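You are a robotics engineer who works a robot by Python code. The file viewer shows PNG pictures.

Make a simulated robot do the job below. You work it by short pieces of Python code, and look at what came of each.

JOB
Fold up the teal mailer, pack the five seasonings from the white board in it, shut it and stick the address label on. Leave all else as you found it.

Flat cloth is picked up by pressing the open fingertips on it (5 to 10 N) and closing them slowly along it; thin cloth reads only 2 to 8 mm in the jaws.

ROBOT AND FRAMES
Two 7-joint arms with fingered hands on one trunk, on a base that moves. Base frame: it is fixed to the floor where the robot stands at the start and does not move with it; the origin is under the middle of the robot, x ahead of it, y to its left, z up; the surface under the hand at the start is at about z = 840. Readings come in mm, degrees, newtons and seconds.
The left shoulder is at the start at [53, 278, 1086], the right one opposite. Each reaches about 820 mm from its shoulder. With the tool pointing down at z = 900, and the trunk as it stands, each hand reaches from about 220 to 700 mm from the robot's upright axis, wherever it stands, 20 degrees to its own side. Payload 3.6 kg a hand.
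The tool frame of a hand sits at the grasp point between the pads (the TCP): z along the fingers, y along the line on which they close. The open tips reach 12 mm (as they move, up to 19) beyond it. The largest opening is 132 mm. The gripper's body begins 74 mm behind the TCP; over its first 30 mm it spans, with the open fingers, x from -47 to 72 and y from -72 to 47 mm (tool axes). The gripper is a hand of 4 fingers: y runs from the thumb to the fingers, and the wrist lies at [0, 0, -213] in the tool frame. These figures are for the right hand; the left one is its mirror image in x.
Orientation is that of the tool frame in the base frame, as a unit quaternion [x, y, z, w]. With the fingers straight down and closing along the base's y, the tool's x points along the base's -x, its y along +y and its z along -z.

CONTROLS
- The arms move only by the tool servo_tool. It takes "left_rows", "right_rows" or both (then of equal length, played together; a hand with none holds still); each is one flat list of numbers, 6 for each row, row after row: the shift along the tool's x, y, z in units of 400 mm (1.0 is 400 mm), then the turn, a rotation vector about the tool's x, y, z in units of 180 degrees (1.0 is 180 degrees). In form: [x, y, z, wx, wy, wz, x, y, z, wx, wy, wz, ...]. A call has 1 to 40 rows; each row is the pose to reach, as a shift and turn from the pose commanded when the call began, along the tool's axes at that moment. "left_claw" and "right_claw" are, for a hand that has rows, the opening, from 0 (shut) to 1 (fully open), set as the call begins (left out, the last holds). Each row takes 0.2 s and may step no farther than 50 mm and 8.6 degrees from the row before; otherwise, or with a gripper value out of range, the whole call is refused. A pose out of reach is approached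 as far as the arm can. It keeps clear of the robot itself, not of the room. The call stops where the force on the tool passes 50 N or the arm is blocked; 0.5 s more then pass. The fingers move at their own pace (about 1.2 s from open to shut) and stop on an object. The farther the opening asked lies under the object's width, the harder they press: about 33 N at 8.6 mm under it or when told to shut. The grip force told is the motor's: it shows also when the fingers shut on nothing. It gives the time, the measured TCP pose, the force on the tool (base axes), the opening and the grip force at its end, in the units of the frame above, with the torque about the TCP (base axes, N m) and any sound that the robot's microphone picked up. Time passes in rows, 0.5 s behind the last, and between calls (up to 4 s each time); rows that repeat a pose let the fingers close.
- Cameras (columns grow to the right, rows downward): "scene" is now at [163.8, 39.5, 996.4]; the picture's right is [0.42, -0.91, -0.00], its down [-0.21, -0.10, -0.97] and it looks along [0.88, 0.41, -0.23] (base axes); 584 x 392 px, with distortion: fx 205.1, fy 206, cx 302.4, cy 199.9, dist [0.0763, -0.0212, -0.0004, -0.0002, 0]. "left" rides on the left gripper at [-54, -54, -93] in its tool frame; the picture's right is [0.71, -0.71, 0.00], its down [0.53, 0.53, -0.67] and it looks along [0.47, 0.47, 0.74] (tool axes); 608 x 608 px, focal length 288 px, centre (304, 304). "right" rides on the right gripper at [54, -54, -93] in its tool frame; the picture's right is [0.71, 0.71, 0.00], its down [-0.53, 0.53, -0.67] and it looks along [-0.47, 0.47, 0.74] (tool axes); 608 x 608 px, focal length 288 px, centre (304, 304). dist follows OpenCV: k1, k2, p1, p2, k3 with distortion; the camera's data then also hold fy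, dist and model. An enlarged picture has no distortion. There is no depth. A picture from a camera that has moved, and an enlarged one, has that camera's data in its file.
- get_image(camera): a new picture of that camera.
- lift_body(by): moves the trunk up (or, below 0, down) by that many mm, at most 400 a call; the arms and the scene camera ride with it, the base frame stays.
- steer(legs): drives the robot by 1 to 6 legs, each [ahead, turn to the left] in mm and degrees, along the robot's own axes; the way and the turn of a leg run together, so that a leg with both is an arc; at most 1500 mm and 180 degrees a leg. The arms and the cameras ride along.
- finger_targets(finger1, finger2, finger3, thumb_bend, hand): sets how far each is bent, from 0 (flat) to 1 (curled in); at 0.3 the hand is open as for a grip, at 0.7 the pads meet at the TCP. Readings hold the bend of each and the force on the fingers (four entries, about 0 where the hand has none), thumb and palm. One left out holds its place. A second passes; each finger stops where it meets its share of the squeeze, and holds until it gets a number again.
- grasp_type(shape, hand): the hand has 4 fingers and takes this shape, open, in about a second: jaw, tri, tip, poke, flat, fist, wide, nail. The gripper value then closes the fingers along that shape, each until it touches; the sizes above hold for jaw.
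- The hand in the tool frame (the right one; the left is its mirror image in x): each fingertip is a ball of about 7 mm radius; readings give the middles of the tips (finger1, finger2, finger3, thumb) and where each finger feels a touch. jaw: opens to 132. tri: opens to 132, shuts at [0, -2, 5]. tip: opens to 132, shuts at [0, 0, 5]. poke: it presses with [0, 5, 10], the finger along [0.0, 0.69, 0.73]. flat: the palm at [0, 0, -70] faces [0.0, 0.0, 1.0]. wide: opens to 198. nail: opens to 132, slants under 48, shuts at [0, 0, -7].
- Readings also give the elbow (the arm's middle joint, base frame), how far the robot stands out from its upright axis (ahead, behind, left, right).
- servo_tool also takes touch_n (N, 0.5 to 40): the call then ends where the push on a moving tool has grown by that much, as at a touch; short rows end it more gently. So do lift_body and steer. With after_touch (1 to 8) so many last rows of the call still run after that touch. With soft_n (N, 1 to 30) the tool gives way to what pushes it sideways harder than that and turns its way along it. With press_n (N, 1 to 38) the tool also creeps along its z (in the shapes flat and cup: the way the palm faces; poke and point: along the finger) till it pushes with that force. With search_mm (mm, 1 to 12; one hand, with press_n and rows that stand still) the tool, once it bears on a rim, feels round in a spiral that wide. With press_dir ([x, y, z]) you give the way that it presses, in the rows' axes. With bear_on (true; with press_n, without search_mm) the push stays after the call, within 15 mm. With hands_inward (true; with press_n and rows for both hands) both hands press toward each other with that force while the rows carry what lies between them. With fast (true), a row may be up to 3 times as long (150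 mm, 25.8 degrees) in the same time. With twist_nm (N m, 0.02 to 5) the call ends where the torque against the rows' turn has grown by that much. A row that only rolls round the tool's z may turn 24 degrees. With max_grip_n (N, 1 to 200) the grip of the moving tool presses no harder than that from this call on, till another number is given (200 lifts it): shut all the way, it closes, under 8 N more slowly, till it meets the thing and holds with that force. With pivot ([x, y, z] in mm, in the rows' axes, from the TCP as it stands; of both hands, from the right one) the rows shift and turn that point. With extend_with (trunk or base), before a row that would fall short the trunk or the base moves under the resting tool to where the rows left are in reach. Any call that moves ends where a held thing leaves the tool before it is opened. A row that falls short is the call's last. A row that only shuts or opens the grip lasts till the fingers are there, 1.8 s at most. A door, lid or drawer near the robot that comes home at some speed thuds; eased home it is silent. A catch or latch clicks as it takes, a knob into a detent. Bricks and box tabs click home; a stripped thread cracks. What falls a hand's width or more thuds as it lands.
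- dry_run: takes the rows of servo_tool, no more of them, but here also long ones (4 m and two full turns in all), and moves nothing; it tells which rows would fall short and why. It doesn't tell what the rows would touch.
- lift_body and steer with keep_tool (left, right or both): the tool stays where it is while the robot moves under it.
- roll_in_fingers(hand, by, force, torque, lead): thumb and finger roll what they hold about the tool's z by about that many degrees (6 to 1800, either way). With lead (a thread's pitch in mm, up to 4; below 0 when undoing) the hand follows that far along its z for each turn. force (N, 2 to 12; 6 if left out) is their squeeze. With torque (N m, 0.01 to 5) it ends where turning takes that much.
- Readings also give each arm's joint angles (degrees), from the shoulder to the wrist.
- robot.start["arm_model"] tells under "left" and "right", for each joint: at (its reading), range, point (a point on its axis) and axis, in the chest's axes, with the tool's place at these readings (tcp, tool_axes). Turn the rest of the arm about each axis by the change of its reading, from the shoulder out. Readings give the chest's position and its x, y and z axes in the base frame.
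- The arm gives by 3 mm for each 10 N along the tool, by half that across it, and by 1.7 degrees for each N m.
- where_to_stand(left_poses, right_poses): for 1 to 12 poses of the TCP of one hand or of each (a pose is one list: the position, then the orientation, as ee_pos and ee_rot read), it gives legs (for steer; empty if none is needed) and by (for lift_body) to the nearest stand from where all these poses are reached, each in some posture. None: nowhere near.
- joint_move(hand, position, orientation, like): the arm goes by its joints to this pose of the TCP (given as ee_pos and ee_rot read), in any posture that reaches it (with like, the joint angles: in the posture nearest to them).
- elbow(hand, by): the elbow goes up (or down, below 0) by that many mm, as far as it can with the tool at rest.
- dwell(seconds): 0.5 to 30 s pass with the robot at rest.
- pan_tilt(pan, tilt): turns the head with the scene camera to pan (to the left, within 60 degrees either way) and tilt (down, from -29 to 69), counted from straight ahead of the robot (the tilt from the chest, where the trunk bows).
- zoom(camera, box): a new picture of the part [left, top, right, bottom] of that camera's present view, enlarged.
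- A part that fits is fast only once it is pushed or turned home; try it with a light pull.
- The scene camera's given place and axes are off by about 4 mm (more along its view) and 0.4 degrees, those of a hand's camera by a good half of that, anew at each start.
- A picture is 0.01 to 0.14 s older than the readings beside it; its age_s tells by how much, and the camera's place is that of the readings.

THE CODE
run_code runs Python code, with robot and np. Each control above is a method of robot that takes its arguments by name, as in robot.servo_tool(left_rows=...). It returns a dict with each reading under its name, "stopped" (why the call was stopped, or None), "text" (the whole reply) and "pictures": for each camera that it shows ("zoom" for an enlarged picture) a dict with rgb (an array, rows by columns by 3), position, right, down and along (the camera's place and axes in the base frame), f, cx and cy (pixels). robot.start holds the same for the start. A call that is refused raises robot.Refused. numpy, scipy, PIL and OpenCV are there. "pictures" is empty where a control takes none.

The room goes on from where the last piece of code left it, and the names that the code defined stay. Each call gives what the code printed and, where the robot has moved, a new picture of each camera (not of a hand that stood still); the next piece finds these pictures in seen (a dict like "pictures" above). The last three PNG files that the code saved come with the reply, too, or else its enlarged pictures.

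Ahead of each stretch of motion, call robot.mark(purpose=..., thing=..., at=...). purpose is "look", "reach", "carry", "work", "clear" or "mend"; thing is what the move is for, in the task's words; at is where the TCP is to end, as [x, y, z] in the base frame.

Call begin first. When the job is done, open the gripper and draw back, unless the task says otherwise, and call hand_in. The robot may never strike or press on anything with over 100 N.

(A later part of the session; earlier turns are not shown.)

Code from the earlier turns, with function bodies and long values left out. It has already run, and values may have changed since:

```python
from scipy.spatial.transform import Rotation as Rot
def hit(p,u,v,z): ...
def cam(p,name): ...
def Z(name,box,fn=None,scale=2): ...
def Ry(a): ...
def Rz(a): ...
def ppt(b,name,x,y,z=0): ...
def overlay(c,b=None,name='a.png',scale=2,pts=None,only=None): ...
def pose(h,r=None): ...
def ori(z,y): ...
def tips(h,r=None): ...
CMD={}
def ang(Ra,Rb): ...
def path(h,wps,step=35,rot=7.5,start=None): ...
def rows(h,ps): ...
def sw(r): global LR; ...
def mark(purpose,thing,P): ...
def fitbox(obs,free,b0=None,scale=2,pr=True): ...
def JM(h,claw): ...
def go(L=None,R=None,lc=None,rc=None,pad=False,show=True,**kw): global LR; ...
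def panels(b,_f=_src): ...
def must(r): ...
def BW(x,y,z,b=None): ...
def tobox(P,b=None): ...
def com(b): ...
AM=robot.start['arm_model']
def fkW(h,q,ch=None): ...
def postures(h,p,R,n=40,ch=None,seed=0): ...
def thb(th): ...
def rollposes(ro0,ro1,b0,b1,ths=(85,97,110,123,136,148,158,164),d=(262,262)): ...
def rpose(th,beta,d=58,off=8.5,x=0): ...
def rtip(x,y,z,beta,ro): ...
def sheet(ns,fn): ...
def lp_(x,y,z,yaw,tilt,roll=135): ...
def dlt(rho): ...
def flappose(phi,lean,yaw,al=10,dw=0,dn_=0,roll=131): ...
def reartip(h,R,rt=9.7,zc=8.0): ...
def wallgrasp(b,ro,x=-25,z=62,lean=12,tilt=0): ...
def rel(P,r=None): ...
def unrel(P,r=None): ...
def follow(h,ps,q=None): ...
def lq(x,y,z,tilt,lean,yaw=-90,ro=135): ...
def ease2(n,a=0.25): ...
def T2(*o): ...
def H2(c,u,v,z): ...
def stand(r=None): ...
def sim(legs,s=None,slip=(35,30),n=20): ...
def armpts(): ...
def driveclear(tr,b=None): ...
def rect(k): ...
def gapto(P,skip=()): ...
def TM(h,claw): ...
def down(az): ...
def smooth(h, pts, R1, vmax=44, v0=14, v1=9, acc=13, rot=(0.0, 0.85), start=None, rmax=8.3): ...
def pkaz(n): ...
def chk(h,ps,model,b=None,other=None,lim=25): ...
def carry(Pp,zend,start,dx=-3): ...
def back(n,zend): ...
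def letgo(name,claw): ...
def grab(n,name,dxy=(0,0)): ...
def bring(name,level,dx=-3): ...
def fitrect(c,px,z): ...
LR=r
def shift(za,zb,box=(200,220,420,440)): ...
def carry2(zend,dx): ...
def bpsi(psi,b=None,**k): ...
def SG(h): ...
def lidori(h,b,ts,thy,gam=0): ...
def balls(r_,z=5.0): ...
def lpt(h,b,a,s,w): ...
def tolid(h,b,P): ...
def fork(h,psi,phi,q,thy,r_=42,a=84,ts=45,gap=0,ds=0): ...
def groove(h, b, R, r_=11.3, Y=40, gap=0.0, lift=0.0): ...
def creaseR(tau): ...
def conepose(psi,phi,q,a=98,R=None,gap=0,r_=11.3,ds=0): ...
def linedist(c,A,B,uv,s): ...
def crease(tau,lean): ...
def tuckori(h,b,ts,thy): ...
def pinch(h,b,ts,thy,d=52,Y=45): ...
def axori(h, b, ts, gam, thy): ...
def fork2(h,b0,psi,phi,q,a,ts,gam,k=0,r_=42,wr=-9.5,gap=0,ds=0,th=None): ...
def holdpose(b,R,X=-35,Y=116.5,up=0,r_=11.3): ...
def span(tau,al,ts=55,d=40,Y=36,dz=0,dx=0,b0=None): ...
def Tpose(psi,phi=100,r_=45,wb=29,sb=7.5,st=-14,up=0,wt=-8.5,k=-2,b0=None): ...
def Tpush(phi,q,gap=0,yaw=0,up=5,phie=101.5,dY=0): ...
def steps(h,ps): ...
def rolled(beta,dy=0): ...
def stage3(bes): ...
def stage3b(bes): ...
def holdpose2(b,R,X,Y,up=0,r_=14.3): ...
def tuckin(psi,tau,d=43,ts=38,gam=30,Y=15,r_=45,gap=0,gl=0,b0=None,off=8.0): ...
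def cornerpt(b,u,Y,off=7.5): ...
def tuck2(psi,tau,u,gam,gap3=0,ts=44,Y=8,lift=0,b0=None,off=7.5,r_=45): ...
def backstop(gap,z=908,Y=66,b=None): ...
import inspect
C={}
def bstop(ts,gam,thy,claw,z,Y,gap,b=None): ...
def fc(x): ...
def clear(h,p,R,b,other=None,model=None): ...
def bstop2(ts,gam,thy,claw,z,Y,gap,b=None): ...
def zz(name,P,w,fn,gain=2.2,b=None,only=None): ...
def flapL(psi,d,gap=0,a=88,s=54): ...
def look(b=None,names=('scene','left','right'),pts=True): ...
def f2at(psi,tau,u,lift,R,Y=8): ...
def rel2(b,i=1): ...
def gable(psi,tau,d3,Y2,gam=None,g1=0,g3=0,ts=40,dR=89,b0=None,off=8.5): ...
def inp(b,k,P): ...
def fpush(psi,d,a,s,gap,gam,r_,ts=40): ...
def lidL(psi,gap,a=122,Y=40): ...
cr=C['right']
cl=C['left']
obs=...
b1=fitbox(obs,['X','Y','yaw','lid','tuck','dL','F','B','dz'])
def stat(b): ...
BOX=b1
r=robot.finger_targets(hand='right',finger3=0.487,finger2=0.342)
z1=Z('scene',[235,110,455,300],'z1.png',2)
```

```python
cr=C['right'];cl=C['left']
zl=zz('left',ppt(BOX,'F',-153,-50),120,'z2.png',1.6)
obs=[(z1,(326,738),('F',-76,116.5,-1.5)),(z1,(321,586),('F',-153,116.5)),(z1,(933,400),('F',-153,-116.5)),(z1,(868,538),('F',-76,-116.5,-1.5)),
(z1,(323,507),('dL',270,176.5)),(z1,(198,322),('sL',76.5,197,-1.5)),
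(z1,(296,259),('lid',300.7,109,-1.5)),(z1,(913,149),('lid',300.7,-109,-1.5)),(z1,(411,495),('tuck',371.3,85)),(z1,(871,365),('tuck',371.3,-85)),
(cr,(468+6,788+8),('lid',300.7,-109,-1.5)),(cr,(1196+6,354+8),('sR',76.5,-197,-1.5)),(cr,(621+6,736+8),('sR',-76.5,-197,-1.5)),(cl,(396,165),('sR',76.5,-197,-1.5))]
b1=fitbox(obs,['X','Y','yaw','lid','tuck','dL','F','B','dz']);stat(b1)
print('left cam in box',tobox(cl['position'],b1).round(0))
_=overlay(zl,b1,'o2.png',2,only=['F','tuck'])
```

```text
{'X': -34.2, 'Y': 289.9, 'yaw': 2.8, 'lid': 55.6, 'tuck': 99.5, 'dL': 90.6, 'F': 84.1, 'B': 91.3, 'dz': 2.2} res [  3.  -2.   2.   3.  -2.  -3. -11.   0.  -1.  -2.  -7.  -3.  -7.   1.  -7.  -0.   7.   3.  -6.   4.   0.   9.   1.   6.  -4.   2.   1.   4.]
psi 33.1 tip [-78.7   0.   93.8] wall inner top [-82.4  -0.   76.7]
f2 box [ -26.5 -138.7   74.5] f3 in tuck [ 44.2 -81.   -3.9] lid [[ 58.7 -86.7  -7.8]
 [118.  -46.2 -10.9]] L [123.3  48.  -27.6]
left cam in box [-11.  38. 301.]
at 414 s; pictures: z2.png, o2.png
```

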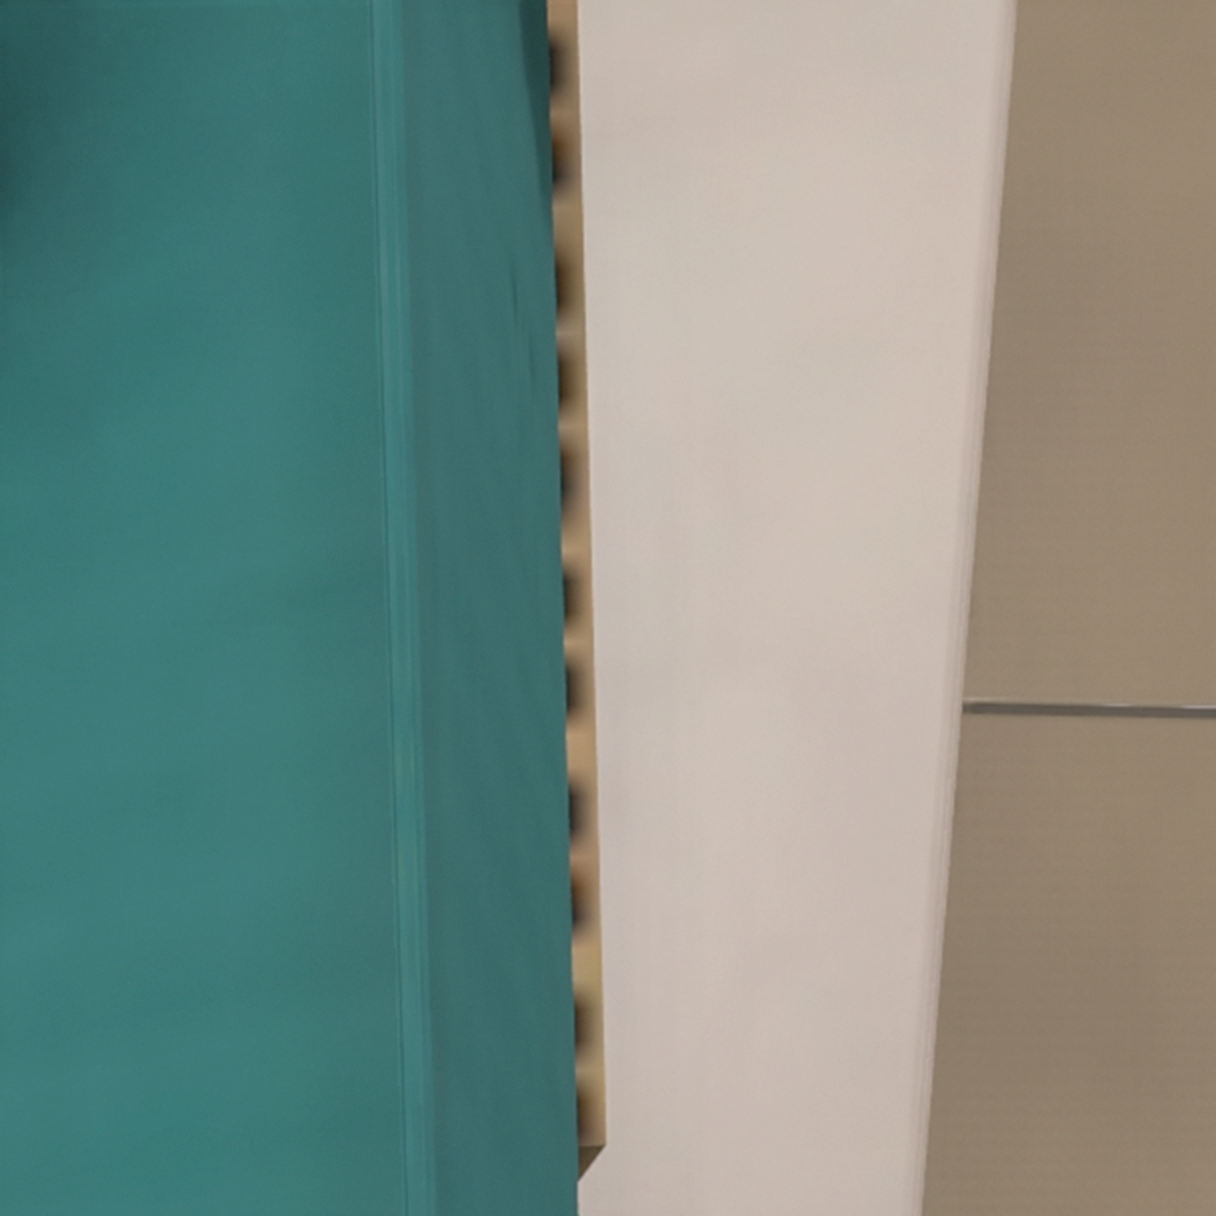

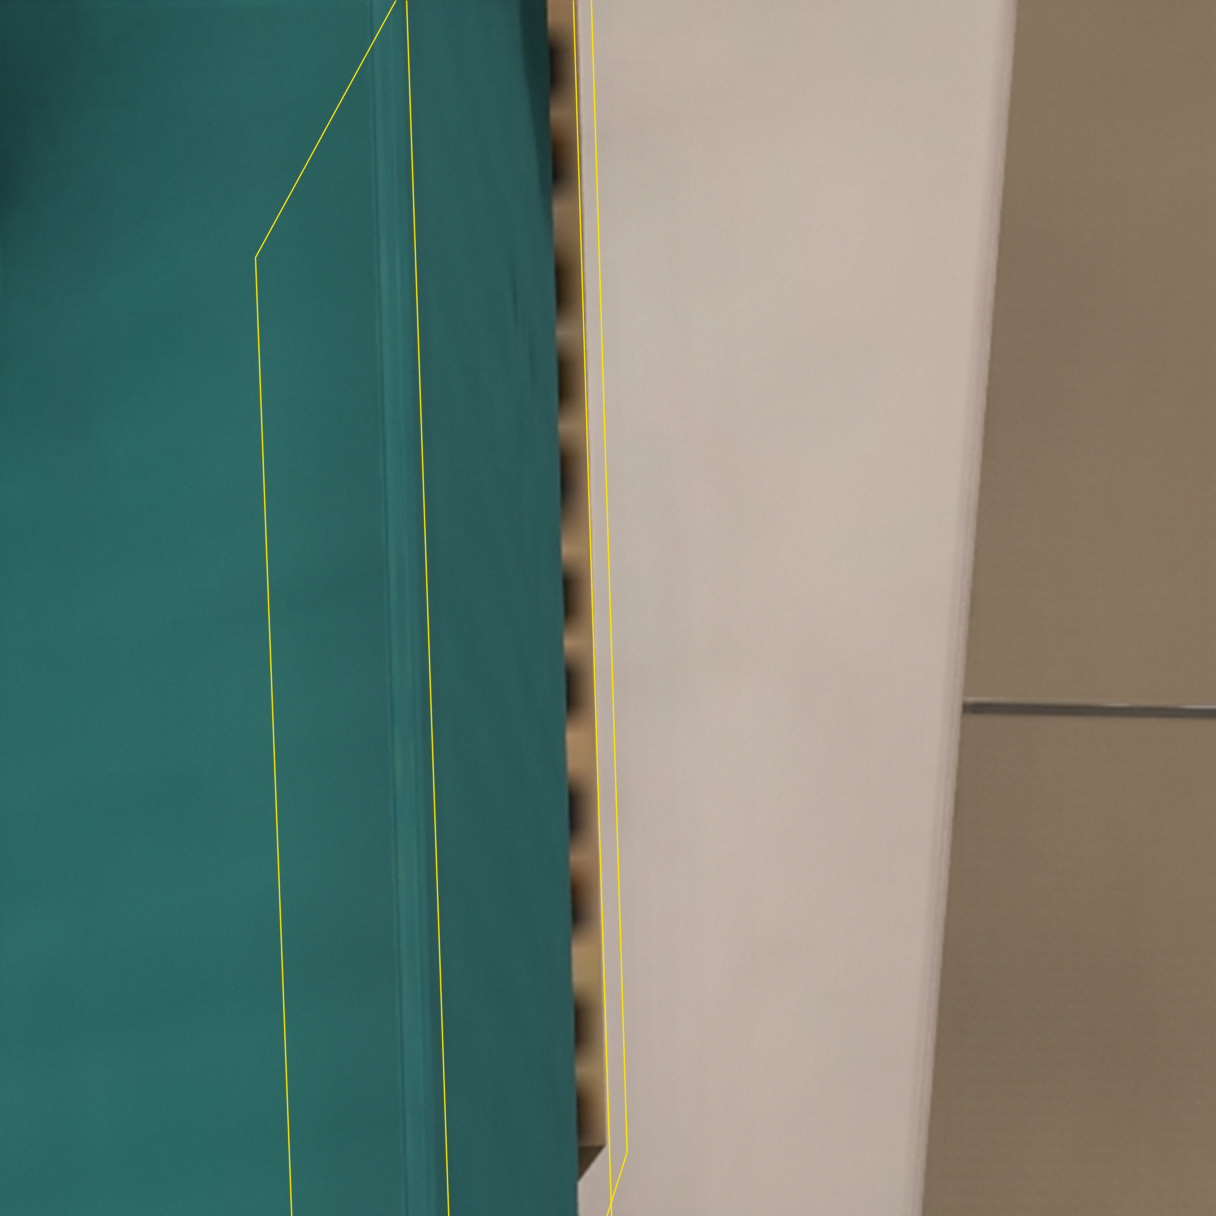

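```python
BOX=b1
def about(P,deg,b=None):
    T=panels(b or BOX)['B'][0];h0=(T@np.array([153.5,0,0,1.]))[:3];Q=Rot.from_rotvec(T[:3,1]*np.radians(-deg)).as_matrix();return (h0+Q@(P[0]-h0),Q@P[1])
Rs=[about(CMD['right'],d) for d in (2.5,5.5,8.5,11.5)]
Rs=[(P[0]+[0.3*(i+1),0,0],P[1]) for i,P in enumerate(Rs)]
Ls=[lidL(a,g,a=123,Y=45)[0] for a,g in((31,16),(28.5,12),(25.5,9),(22.5,7))]
print(steps('right',Rs),[P[0].round(0) for P in Rs],steps('left',Ls),CMD['right'][0])
mark('work','lid of the mailer',Rs[-1][0])
r=go(L=Ls,R=Rs,touch_n=7)
z1=Z('scene',[235,110,455,300],'z1.png',2)
look(bpsi(22,BOX),('left',))
```

```text
[(5, 2.5), (6, 3.0), (6, 3.0), (6, 3.0)] [array([-57., 199., 956.]), array([-58., 199., 951.]), array([-59., 199., 946.]), array([-60., 199., 940.])] [(7, 0.3), (9, 0.0), (9, 0.0), (8, 0.0)] [-55.21947051 198.7945664  960.8483897 ]
t=415.5 stopped=None chestz=1210.0
 l: p[-57.3 323.2 996.8] z[ 0.05 -0.61 -0.79] y[ 0.74  0.55 -0.38] F[ 0.3 -0.6 -0.8] w25.7 ff[0.1, 0.1, 0.0, 0.0, 0.1, 0.0] q[  67   27  -62  105 -116   64  -37]
 r: p[-57.4 200.2 943.7] z[ 0.12  0.65 -0.75] y[ 0.1  -0.76 -0.64] F[-3.5 -0.6  6.3] w59.0 ff[6.0, 0.1, 3.8, 0.0, 0.0, 0.0] q[ 45  59 -48  99 -75  64 -71]
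 >> right_touch: [[54.2, 5.1, 11.5], -, [-43.0, 0.6, 6.6], -]
 >> left joints allow a turn about the tool's z of: [230.0, -220.0]
 >> right joints allow a turn about the tool's z of: [310.0, -100.0]
at 415 s; pictures: scene, right, left, z1.png, o_left.png
```

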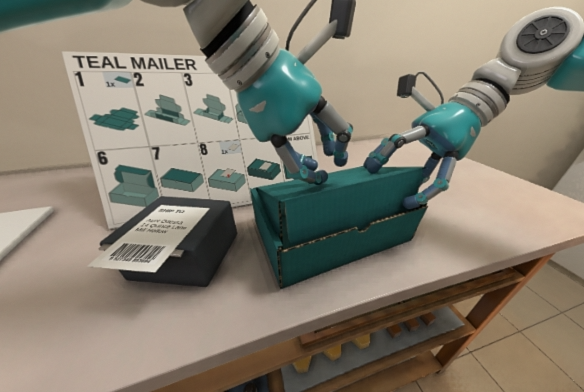

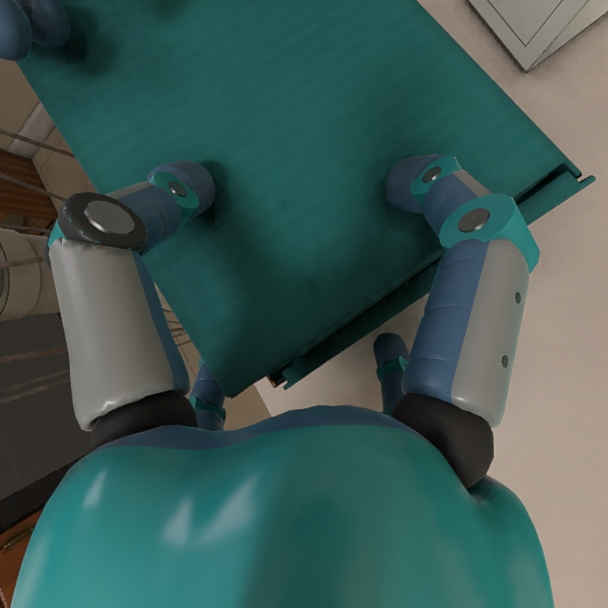

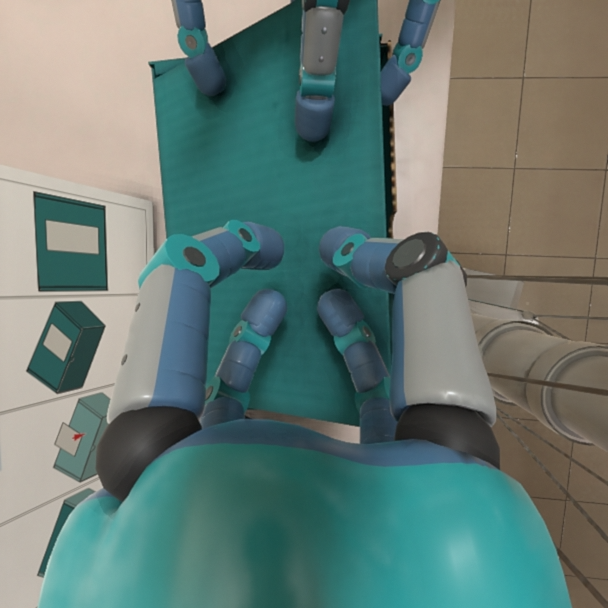

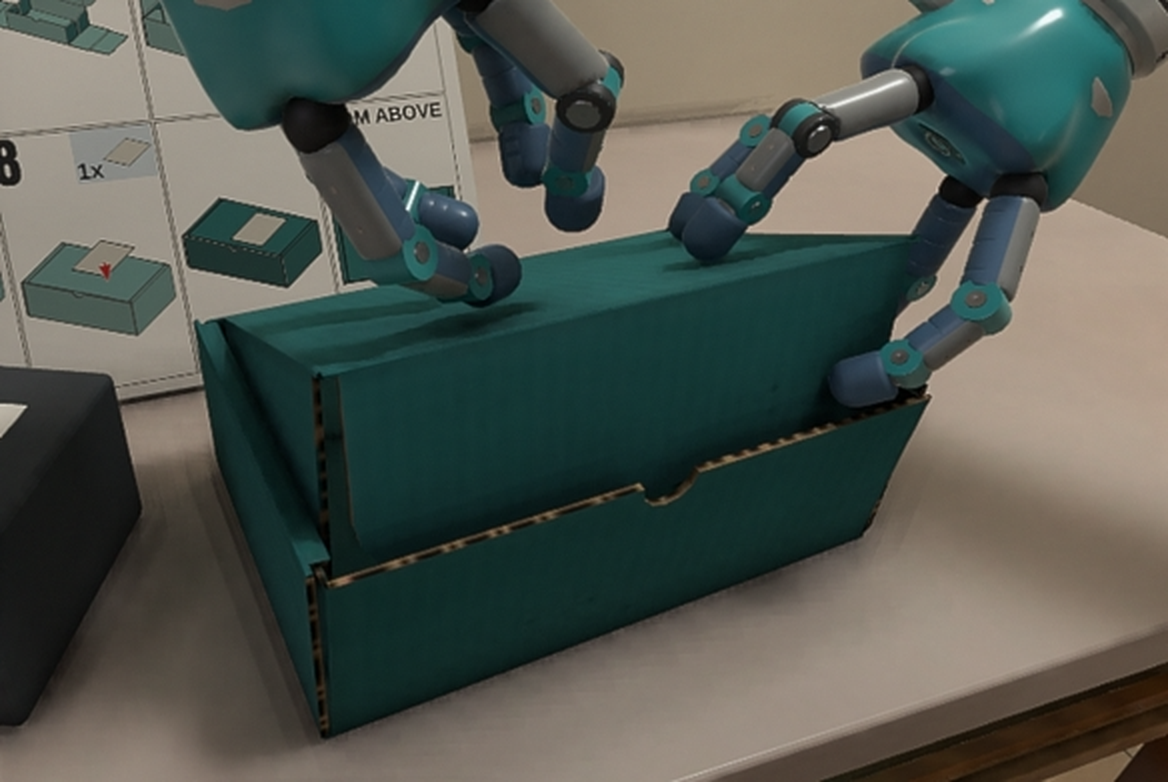

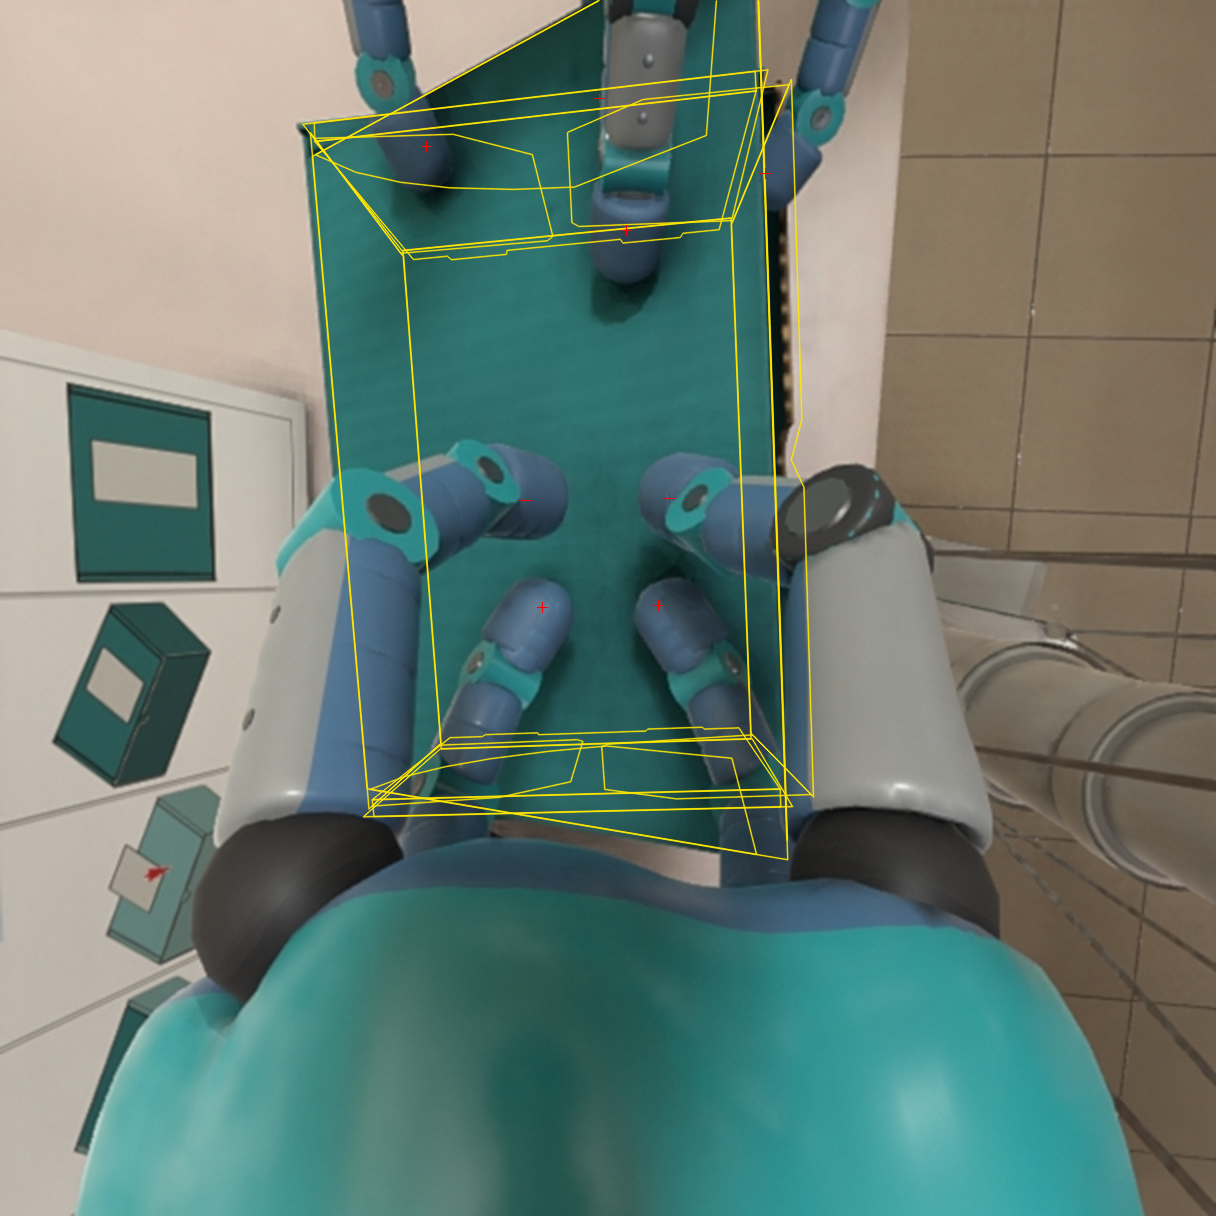

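```python
BOX=dict(BOX,X=-33.5,yaw=3.1)
La=[lidL(22,2,a=124,Y=44)[0],lidL(21,-1.5,a=125,Y=44)[0]]
mark('work','lid of the mailer',lidL(0,0,a=128,Y=42)[0][0])
r=must(go(L=La))
p0,R0=pose('right')
Rs=smooth('right',[p0+[-4,-8,14],p0+[-6,-24,42],p0+[-4,-38,62]],R0,v0=9,v1=8,acc=7,vmax=20)
Ls=[lidL(a,-1.5,a=aa,Y=43)[0] for a,aa in((20.5,125),(18.5,125.5),(15,126),(11.5,126.5),(8,127),(5,127.5))]
print(len(Rs));chk('right',Rs,JM('right',0.88),bpsi(21,BOX,tuck=97))
r=go(L=Ls,R=Rs,rc=0.88)
z1=Z('scene',[235,110,455,300],'z1.png',2)
```

```text
t=416.3 stopped=None chestz=1210.0
 l: p[-62.3 322.1 988.1] z[ 0.05 -0.61 -0.79] y[ 0.74  0.55 -0.38] F[1.2 1.2 1.2] w25.5 ff[0.1, 0.1, 1.7, 0.1, 0.0, 0.0] q[  66   26  -63  105 -118   63  -36]
 r: p[-55.4 200.3 943.5] z[ 0.12  0.65 -0.75] y[ 0.1  -0.76 -0.64] F[-3.2  0.1  3.6] w58.8 ff[5.3, 0.0, 3.2, 0.1, 0.0, 0.0] q[ 45  59 -48  99 -75  64 -71]
 >> left_touch: [-, -, [38.3, 0.6, -2.0], -]
 >> right_touch: [[54.2, 4.1, 12.1], -, [-42.7, 1.4, 6.5], -]
 >> left joints allow a turn about the tool's z of: [230.0, -210.0]
6
6 rows [('lid', (7.1, 'f1d', 0)), ('F', (9.2, 'f3d', 0)), ('sR', (10.6, 'f2d', 0)), ('tuck', (11.9, 'f3d', 0)), ('eFR', (13.4, 'f2d', 0)), ('dR', (14.5, 'f1d', 0)), ('iR', (16.9, 'f2d', 0)), ('tR', (17.9, 'f2d', 1))]
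t=418.0 stopped=None chestz=1209.0
 l: p[-72.1 324.  952.7] z[ 0.05 -0.62 -0.78] y[ 0.74  0.55 -0.39] F[ 1.1 -1.1  2.7] w25.3 ff[0.1, 0.1, 2.5, 0.0, 0.1, 0.0] q[  62   25  -66  106 -123   60  -35]
 r: p[ -57.8  163.7 1008.7] z[ 0.13  0.65 -0.75] y[ 0.1  -0.76 -0.64] F[0.4 0.2 0.2] w116.9 ff[0.0, 0.1, 0.0, 0.0, 0.0, 0.0] q[ 48  65 -43 100 -68  70 -71]
 >> left_touch: [-, -, [24.7, 4.1, 8.9], -]
 >> left joints allow a turn about the tool's z of: [220.0, -190.0]
 >> right joints allow a turn about the tool's z of: [300.0, -100.0]
at 418 s; pictures: scene, right, left, z1.png
```

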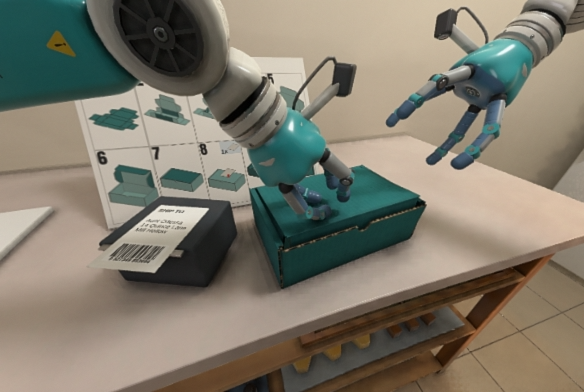

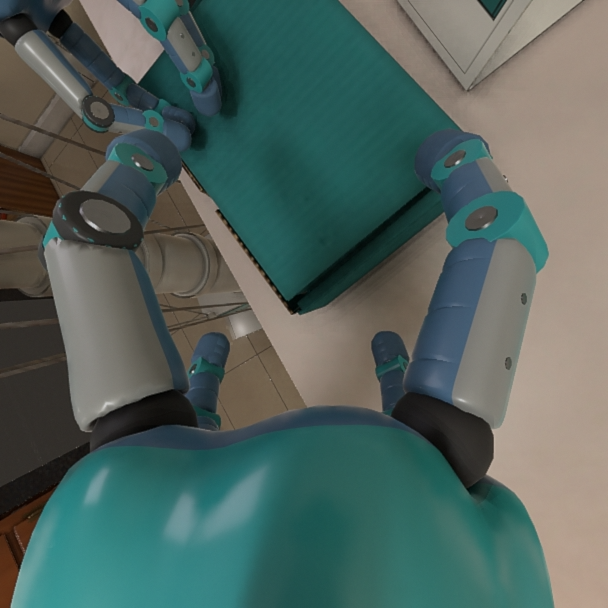

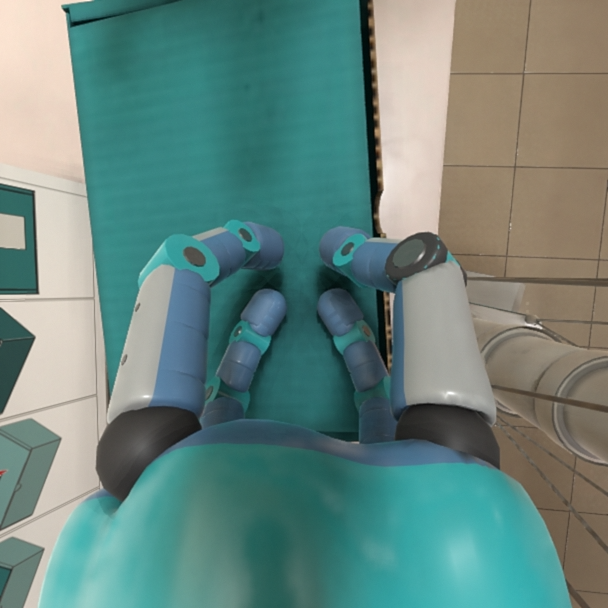

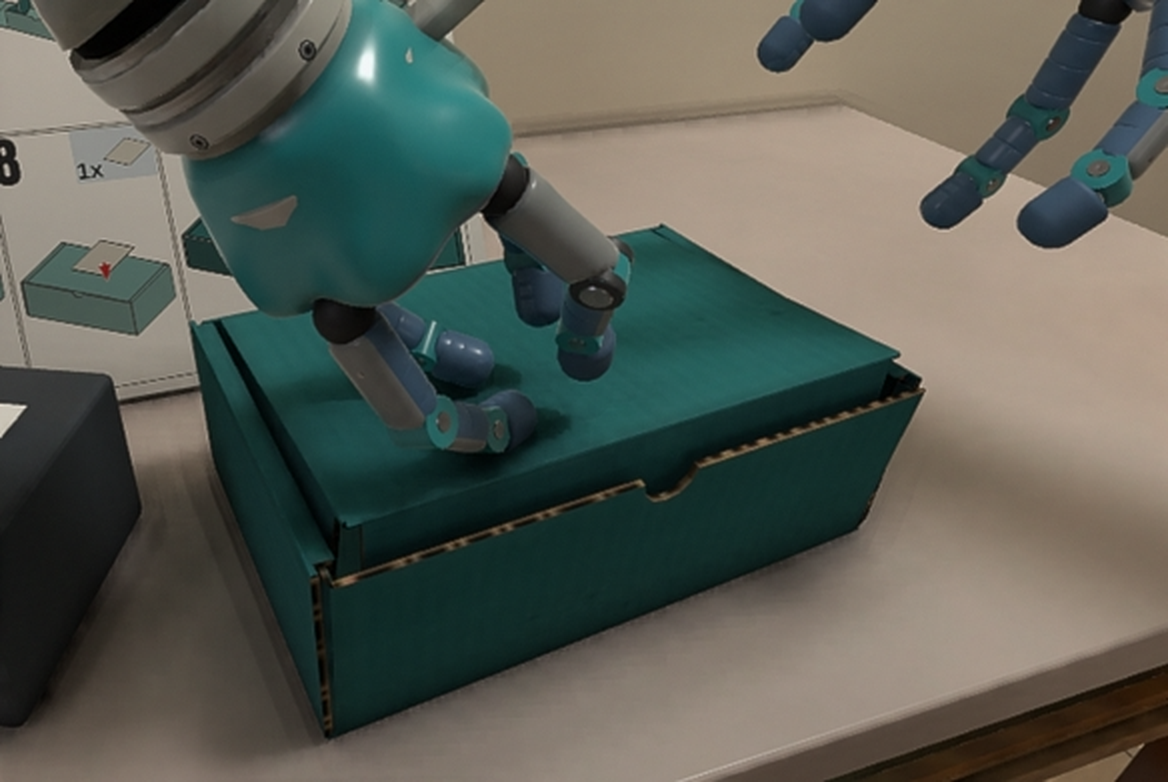

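```python
p0,R0=CMD['left']
r=go(L=[(p0+[-0.1*i,0,-3*i],R0) for i in range(1,8)],touch_n=7)
z1=Z('scene',[235,110,455,300],'z1.png',2)
```

```text
t=420.1 stopped=stopped in row 7 (left hand): the force on the tool changed by as much as was asked; the commanded pose now lies on the row's line, as far along as the tool got chestz=1209.0
 l: p[-76.6 322.7 938. ] z[ 0.05 -0.62 -0.78] y[ 0.74  0.55 -0.39] F[0.  1.3 4.7] w25.0 ff[0.1, 0.1, 4.2, 0.0, 0.0, 0.1] q[  61   25  -67  105 -124   59  -36]
 r: p[ -57.6  165.1 1008.3] z[ 0.13  0.65 -0.75] y[ 0.1  -0.76 -0.64] F[-0.1 -0.4  0.2] w116.9 ff[0.1, 0.1, 0.0, 0.0, 0.0, 0.1] q[ 48  65 -43 100 -68  70 -71]
 >> left_touch: [-, -, [23.8, 3.2, 8.5], -]
 >> left joints allow a turn about the tool's z of: [220.0, -180.0]
 >> stopped in row 7 (left hand): the force on the tool changed by as much as was asked; the commanded pose now lies on the row's line, as far along as the tool got
at 420 s; pictures: scene, left, z1.png
```

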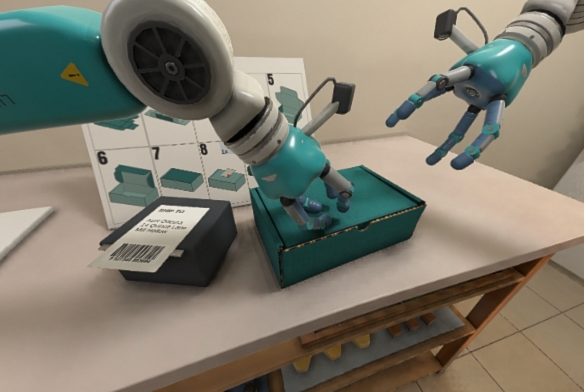

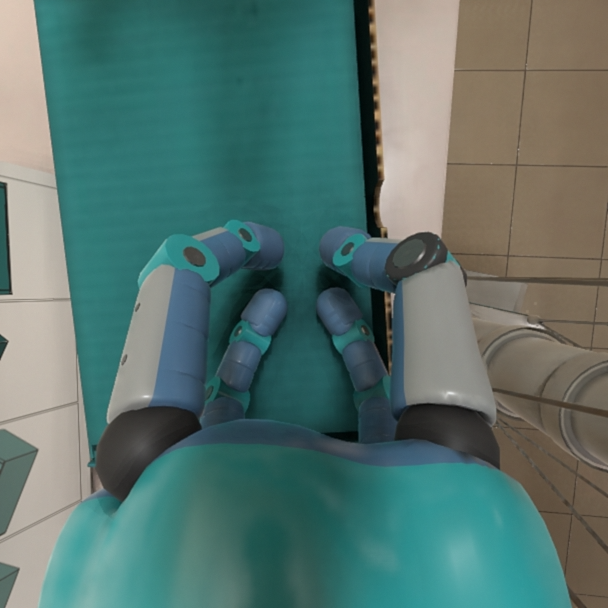

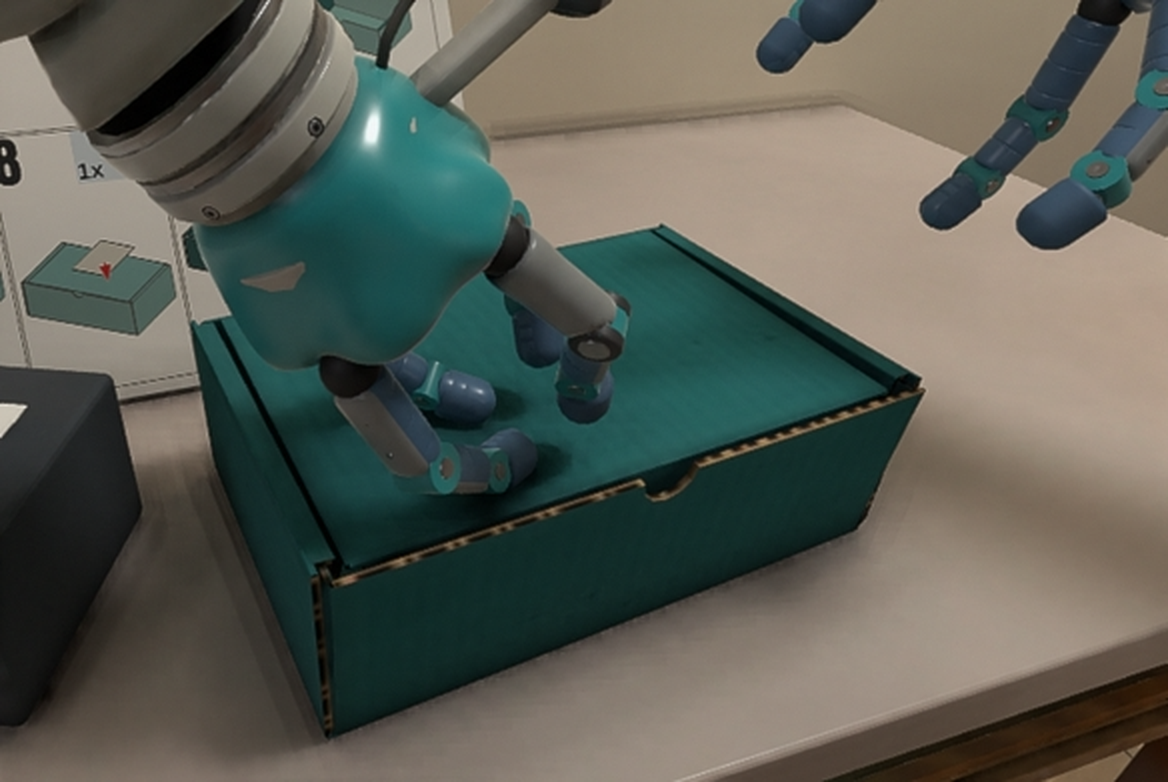

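```python
C['scene']=cam(robot.get_image(camera='scene')['pictures']['scene'],'scene')
zd=Z('scene',[75,185,245,299],'z1.png',2)
zd2=Z('scene',[80,222,200,302],'z2.png',2)
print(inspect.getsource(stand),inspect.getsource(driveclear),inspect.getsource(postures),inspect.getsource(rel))
print([k for k in LR.keys()])
print(LR['text'])
```

```text
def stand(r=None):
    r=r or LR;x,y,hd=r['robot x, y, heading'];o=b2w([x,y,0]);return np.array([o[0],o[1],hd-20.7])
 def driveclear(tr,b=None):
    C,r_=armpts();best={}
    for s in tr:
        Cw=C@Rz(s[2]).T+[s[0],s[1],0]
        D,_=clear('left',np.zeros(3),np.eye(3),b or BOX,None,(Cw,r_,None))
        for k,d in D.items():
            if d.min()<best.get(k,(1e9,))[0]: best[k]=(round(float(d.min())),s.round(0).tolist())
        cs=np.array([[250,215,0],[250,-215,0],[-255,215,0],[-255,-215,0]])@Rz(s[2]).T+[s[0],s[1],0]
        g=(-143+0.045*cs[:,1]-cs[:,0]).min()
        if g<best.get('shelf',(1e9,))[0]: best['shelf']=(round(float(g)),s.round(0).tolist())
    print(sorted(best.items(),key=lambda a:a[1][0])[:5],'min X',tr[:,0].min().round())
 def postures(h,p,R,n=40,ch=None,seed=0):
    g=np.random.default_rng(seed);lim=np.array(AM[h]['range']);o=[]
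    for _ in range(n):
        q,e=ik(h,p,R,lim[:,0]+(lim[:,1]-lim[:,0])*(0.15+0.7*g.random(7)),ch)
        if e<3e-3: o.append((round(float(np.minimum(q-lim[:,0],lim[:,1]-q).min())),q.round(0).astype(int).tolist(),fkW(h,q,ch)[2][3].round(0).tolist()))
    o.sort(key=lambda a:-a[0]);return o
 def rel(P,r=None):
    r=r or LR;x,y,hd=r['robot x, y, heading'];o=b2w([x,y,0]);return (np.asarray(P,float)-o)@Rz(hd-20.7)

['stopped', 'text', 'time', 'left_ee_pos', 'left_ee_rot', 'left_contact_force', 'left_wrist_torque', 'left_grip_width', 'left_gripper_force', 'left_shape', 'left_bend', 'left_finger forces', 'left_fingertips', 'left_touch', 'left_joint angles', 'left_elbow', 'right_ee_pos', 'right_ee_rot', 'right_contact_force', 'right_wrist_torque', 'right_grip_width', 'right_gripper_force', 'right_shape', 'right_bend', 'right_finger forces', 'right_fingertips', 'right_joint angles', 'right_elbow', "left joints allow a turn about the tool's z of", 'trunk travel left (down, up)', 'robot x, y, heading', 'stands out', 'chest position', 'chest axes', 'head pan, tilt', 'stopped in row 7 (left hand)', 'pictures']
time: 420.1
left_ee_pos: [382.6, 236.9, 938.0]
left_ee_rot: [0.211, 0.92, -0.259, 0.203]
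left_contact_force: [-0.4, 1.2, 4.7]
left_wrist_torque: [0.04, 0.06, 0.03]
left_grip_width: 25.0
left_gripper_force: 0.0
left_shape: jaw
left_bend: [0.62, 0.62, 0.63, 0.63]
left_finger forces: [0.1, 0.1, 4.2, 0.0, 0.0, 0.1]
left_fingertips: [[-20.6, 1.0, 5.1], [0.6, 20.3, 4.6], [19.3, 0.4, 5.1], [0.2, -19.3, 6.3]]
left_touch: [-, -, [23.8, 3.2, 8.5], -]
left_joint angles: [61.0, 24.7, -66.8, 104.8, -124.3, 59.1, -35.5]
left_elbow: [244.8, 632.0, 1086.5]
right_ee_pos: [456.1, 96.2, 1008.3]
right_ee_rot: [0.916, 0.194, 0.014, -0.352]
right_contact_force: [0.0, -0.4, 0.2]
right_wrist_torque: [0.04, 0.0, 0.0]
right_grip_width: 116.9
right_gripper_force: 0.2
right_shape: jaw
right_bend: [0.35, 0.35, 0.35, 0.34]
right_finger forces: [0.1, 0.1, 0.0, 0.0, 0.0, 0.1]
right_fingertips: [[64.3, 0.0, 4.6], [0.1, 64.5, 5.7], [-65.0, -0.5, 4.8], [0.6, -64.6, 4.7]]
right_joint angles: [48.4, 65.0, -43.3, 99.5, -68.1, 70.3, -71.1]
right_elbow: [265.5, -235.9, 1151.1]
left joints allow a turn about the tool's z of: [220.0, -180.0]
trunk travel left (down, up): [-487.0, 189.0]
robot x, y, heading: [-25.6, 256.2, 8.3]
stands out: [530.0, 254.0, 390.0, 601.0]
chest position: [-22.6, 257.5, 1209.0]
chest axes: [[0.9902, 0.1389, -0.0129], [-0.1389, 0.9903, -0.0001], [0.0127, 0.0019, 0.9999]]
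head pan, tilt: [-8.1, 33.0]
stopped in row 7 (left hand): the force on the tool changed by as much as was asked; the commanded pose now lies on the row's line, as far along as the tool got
at 420 s; pictures: z1.png, z2.png
```

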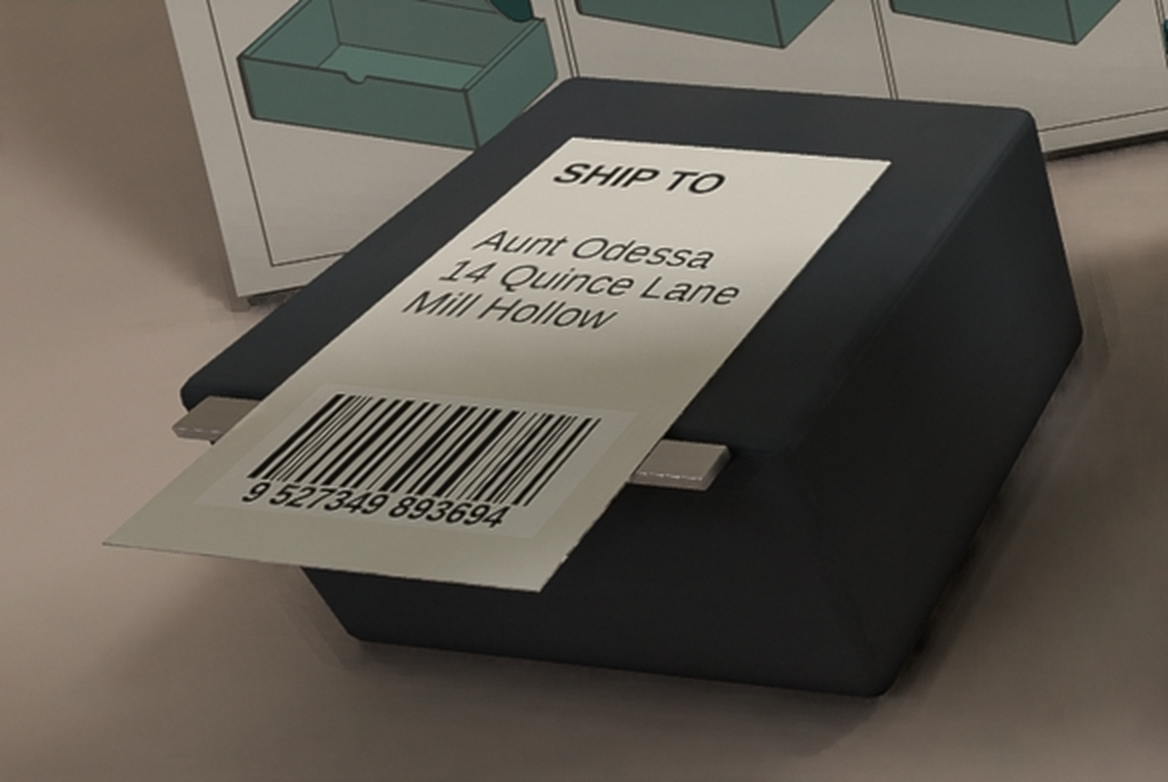

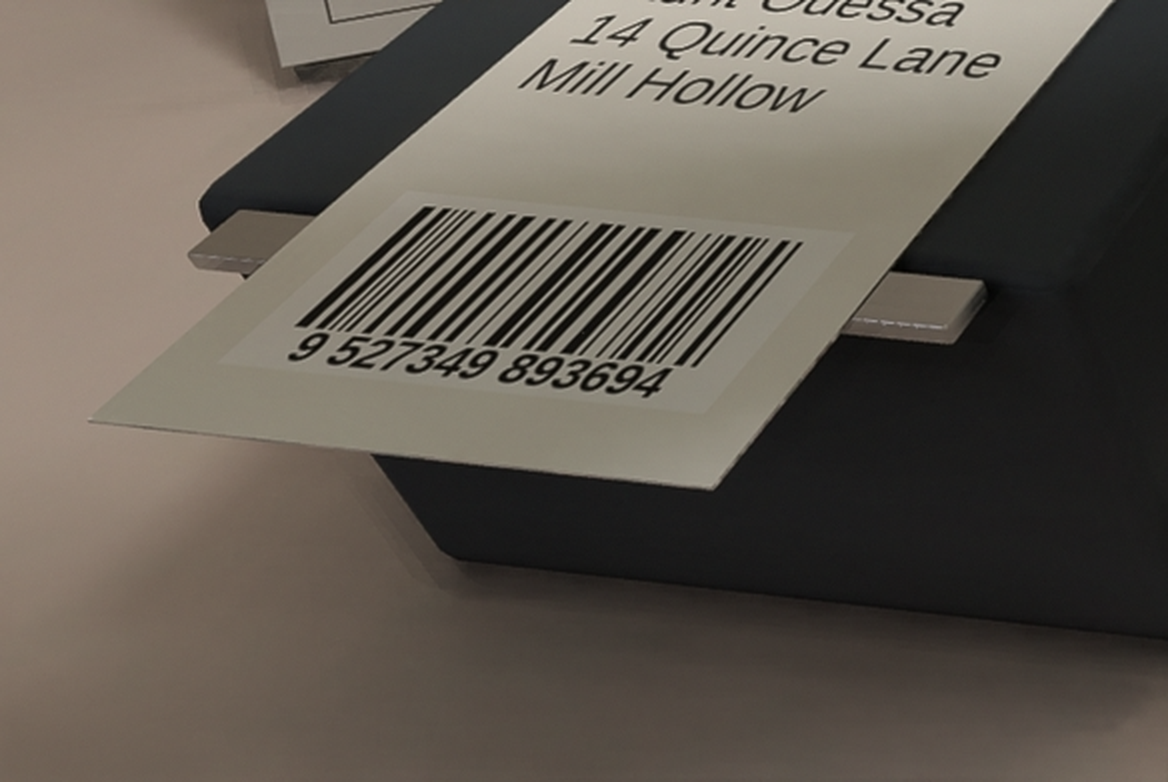

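```python
for z in (912,914.5,917):
    Q=np.array([hit(zd,u/2,v/2,z) for u,v in((104,544),(541,592),(891,162),(572,138))])
    print(z,Q[:,:2].round(1).tolist(),np.linalg.norm(np.roll(Q,-1,0)-Q,axis=1).round(1))
print('bar',[hit(zd2,u/2,v/2,914).round(1) for u,v in((190,254),(945,322),(985,282),(240,210))])
print('base',[hit(zd,u/2,v/2,840).round(1) for u,v in((355,641),(885,698),(1083,340))])
print('top',[hit(zd,u/2,v/2,914).round(1) for u,v in((180,392),(800,452),(1032,110),(566,76))])
print(zd['position'],AM['left']['range'])
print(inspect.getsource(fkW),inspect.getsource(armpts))
```

```text
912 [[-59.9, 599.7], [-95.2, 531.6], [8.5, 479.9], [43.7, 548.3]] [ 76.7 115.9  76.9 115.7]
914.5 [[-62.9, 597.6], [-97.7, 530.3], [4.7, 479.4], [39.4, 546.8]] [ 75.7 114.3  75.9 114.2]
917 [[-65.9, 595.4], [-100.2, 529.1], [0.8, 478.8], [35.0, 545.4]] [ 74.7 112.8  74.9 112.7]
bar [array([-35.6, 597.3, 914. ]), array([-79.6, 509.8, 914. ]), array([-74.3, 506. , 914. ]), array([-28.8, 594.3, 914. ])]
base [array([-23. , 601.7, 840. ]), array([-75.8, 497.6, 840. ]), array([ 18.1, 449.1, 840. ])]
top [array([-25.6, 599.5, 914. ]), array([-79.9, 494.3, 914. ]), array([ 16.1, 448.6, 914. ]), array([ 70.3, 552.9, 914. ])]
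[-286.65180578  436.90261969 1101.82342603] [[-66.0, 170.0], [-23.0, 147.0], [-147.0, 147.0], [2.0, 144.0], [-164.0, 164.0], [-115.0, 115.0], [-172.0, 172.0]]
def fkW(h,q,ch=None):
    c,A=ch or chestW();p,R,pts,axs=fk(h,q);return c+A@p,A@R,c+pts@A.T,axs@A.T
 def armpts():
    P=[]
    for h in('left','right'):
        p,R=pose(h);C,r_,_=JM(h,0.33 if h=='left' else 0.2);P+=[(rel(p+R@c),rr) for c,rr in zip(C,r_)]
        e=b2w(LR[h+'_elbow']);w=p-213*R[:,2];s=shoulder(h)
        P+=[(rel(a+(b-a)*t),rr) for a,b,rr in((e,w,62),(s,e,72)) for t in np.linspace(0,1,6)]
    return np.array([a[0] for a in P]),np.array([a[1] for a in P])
at 420 s; pictures: none, as the robot has not moved
```

```python
BOX=dict(BOX,X=-32.0,Y=290.5,yaw=3.8,lid=90.5,B=91.3,tuck=96,dL=88,dR=88)
LF=np.array([-80.1,564.1,914.3]);LYAW=-26.5
def labT(F,yaw,pitch=0):
    return F,Rz(yaw)@Ry(pitch)      # origin: middle of the barcode edge; x along the label, z up; pitch>0: far end down
def pinch(T,phi,dep=13.5,side=0):
    F,M=T;z=M@Rz(-phi)[:,0];R=ori(z,-M[:,2]);return (F+M@[dep,side,0]-5*z,R)
ZL=919.5
def placeT(pitch,b=None,hf=0):
    b=b or BOX;far=BW(57,-22,0,b);far[2]=ZL+hf;M=Rz(b['yaw'])@Ry(pitch);return far-M[:,0]*114.3,M
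for phi in (0,20,35,50):
    P1=pinch(labT(LF,LYAW),phi);P0=(P1[0]-Rz(LYAW)[:,0]*30,P1[1]);P2=(P1[0]-Rz(LYAW)[:,0]*30+[0,0,50],P1[1]);P3=pinch(placeT(19),phi)
    wps=[(CMD['left'][0]+[0,0,40],None),((-120,560,1000),P0[1]),P0,P1,P2,(P3[0]+[0,0,40],P3[1]),P3]
    ps_=path('left',wps,step=45,rot=8.3);fo=follow('left',ps_)
    print('phi',phi,len(ps_),round(ang(CMD['left'][1],P1[1])),P1[0].round(0),P3[0].round(0))
    for P in (P0,P1,P3):
        i=[k for k,a in enumerate(ps_) if np.allclose(a[0],P[0])][0];print('   ',fo[i][0].round(0),round(fo[i][1],3),'wrist',rel(P[0]-213*P[1][:,2]).round(0))
    r=robot.dry_run(left_rows=rows('left',wps_:=[(np.asarray(w[0],float),CMD['left'][1] if w[1] is None else w[1]) for w in wps]));print(r['text'].split('left fingertips')[0])
```

```text
phi 0 27 104 [-72. 560. 914.] [-73. 266. 954.]
    [ -44.   -9.  -18.  125.  -88.   17. -107.] 0.0 wrist [118. 214. 914.]
    [-38.  -9. -18. 123. -99.  14. -95.] 0.0 wrist [148. 207. 914.]
    [ -27.  -20.  -41.  100. -161.   -6.  -48.] 0.869 wrist [ 223. -189. 1023.]
left hand would fall short: row 2, 3, 6, 7 (row 2: the arm would meet the robot's body; short by 87.0 mm and 38.0 degrees; the last pose is in reach with the trunk moved by -400.0 mm; with extend_with the robot looks for a place from which the rows are in reach)

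phi 20 25 91 [-71. 562. 914.] [-73. 267. 954.]
    [-36. -16.   2. 125. -98.  54. -91.] 0.0 wrist [149. 283. 914.]
    [ -30.  -17.    2.  122. -102.   53.  -88.] 0.0 wrist [178. 276. 914.]
    [ -17.  -20.  -38.   95. -161.   -1.  -34.] 0.599 wrist [ 214. -114. 1019.]
left hand would fall short: row 6, 7 (row 6: the arm would meet the robot's body; short by 219.0 mm and 27.0 degrees; another posture of the arm reaches the last pose; with extend_with the robot looks for a place from which the rows are in reach)

phi 35 25 82 [-70. 562. 914.] [-73. 269. 954.]
    [  -9.   54.  -43.  122. -146.  -15.   -4.] 0.0 wrist [187. 326. 914.]
    [  -3.   52.  -43.  119. -145.  -13.   -2.] 0.0 wrist [216. 318. 914.]
    [ -12.  -20.  -36.   98. -161.   13.  -28.] 0.395 wrist [ 224.  -59. 1010.]
left hand would fall short: row 6, 7 (row 6: the arm would meet the robot's body; short by 159.0 mm and 19.0 degrees; another posture of the arm reaches the last pose; with extend_with the robot looks for a place from which the rows are in reach)

phi 50 24 75 [-69. 563. 914.] [-72. 270. 953.]
    [  28.   69.  -83.  116. -130.  -36.   -7.] 0.0 wrist [235. 357. 914.]
    [  32.   67.  -83.  112. -130.  -35.   -3.] 0.0 wrist [264. 350. 914.]
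    [ 44.  10. -77. 103. -29. -62. -90.] 0.0 wrist [247.  -8. 998.]
every row is in reach
at 420 s; pictures: scene
```

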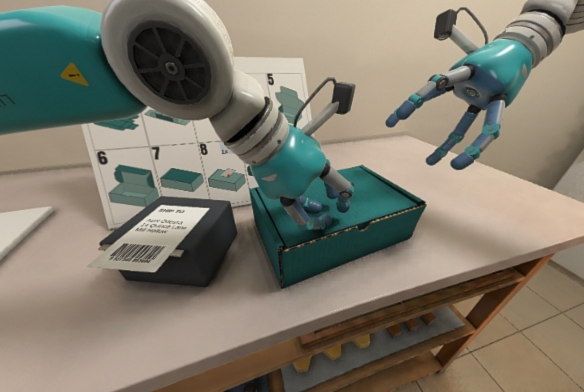

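```python
p0,R0=pose('left')
mark('clear','lid of the mailer',p0+[0,4,14])
r=go(L=[(p0+[0,0,3],R0),(p0+[0,2,9],R0),(p0+[0,4,14],R0)])
z1=Z('scene',[235,110,455,300],'z1.png',2)
```

```text
t=421.2 stopped=None chestz=1209.0
 l: p[-74.8 326.4 950. ] z[ 0.05 -0.62 -0.78] y[ 0.74  0.55 -0.39] F[-0.9 -0.2 -0.1] w25.0 ff[0.0, 0.0, 0.0, 0.1, 0.0, 0.0] q[  62   26  -66  106 -123   60  -35]
 r: p[ -57.2  164.9 1008.2] z[ 0.13  0.65 -0.75] y[ 0.1  -0.76 -0.64] F[-0.2  0.1  0.1] w116.9 ff[0.0, 0.0, 0.0, 0.1, 0.0, 0.1] q[ 48  65 -43 100 -68  70 -71]
 >> left joints allow a turn about the tool's z of: [220.0, -190.0]
at 421 s; pictures: scene, left, z1.png
```

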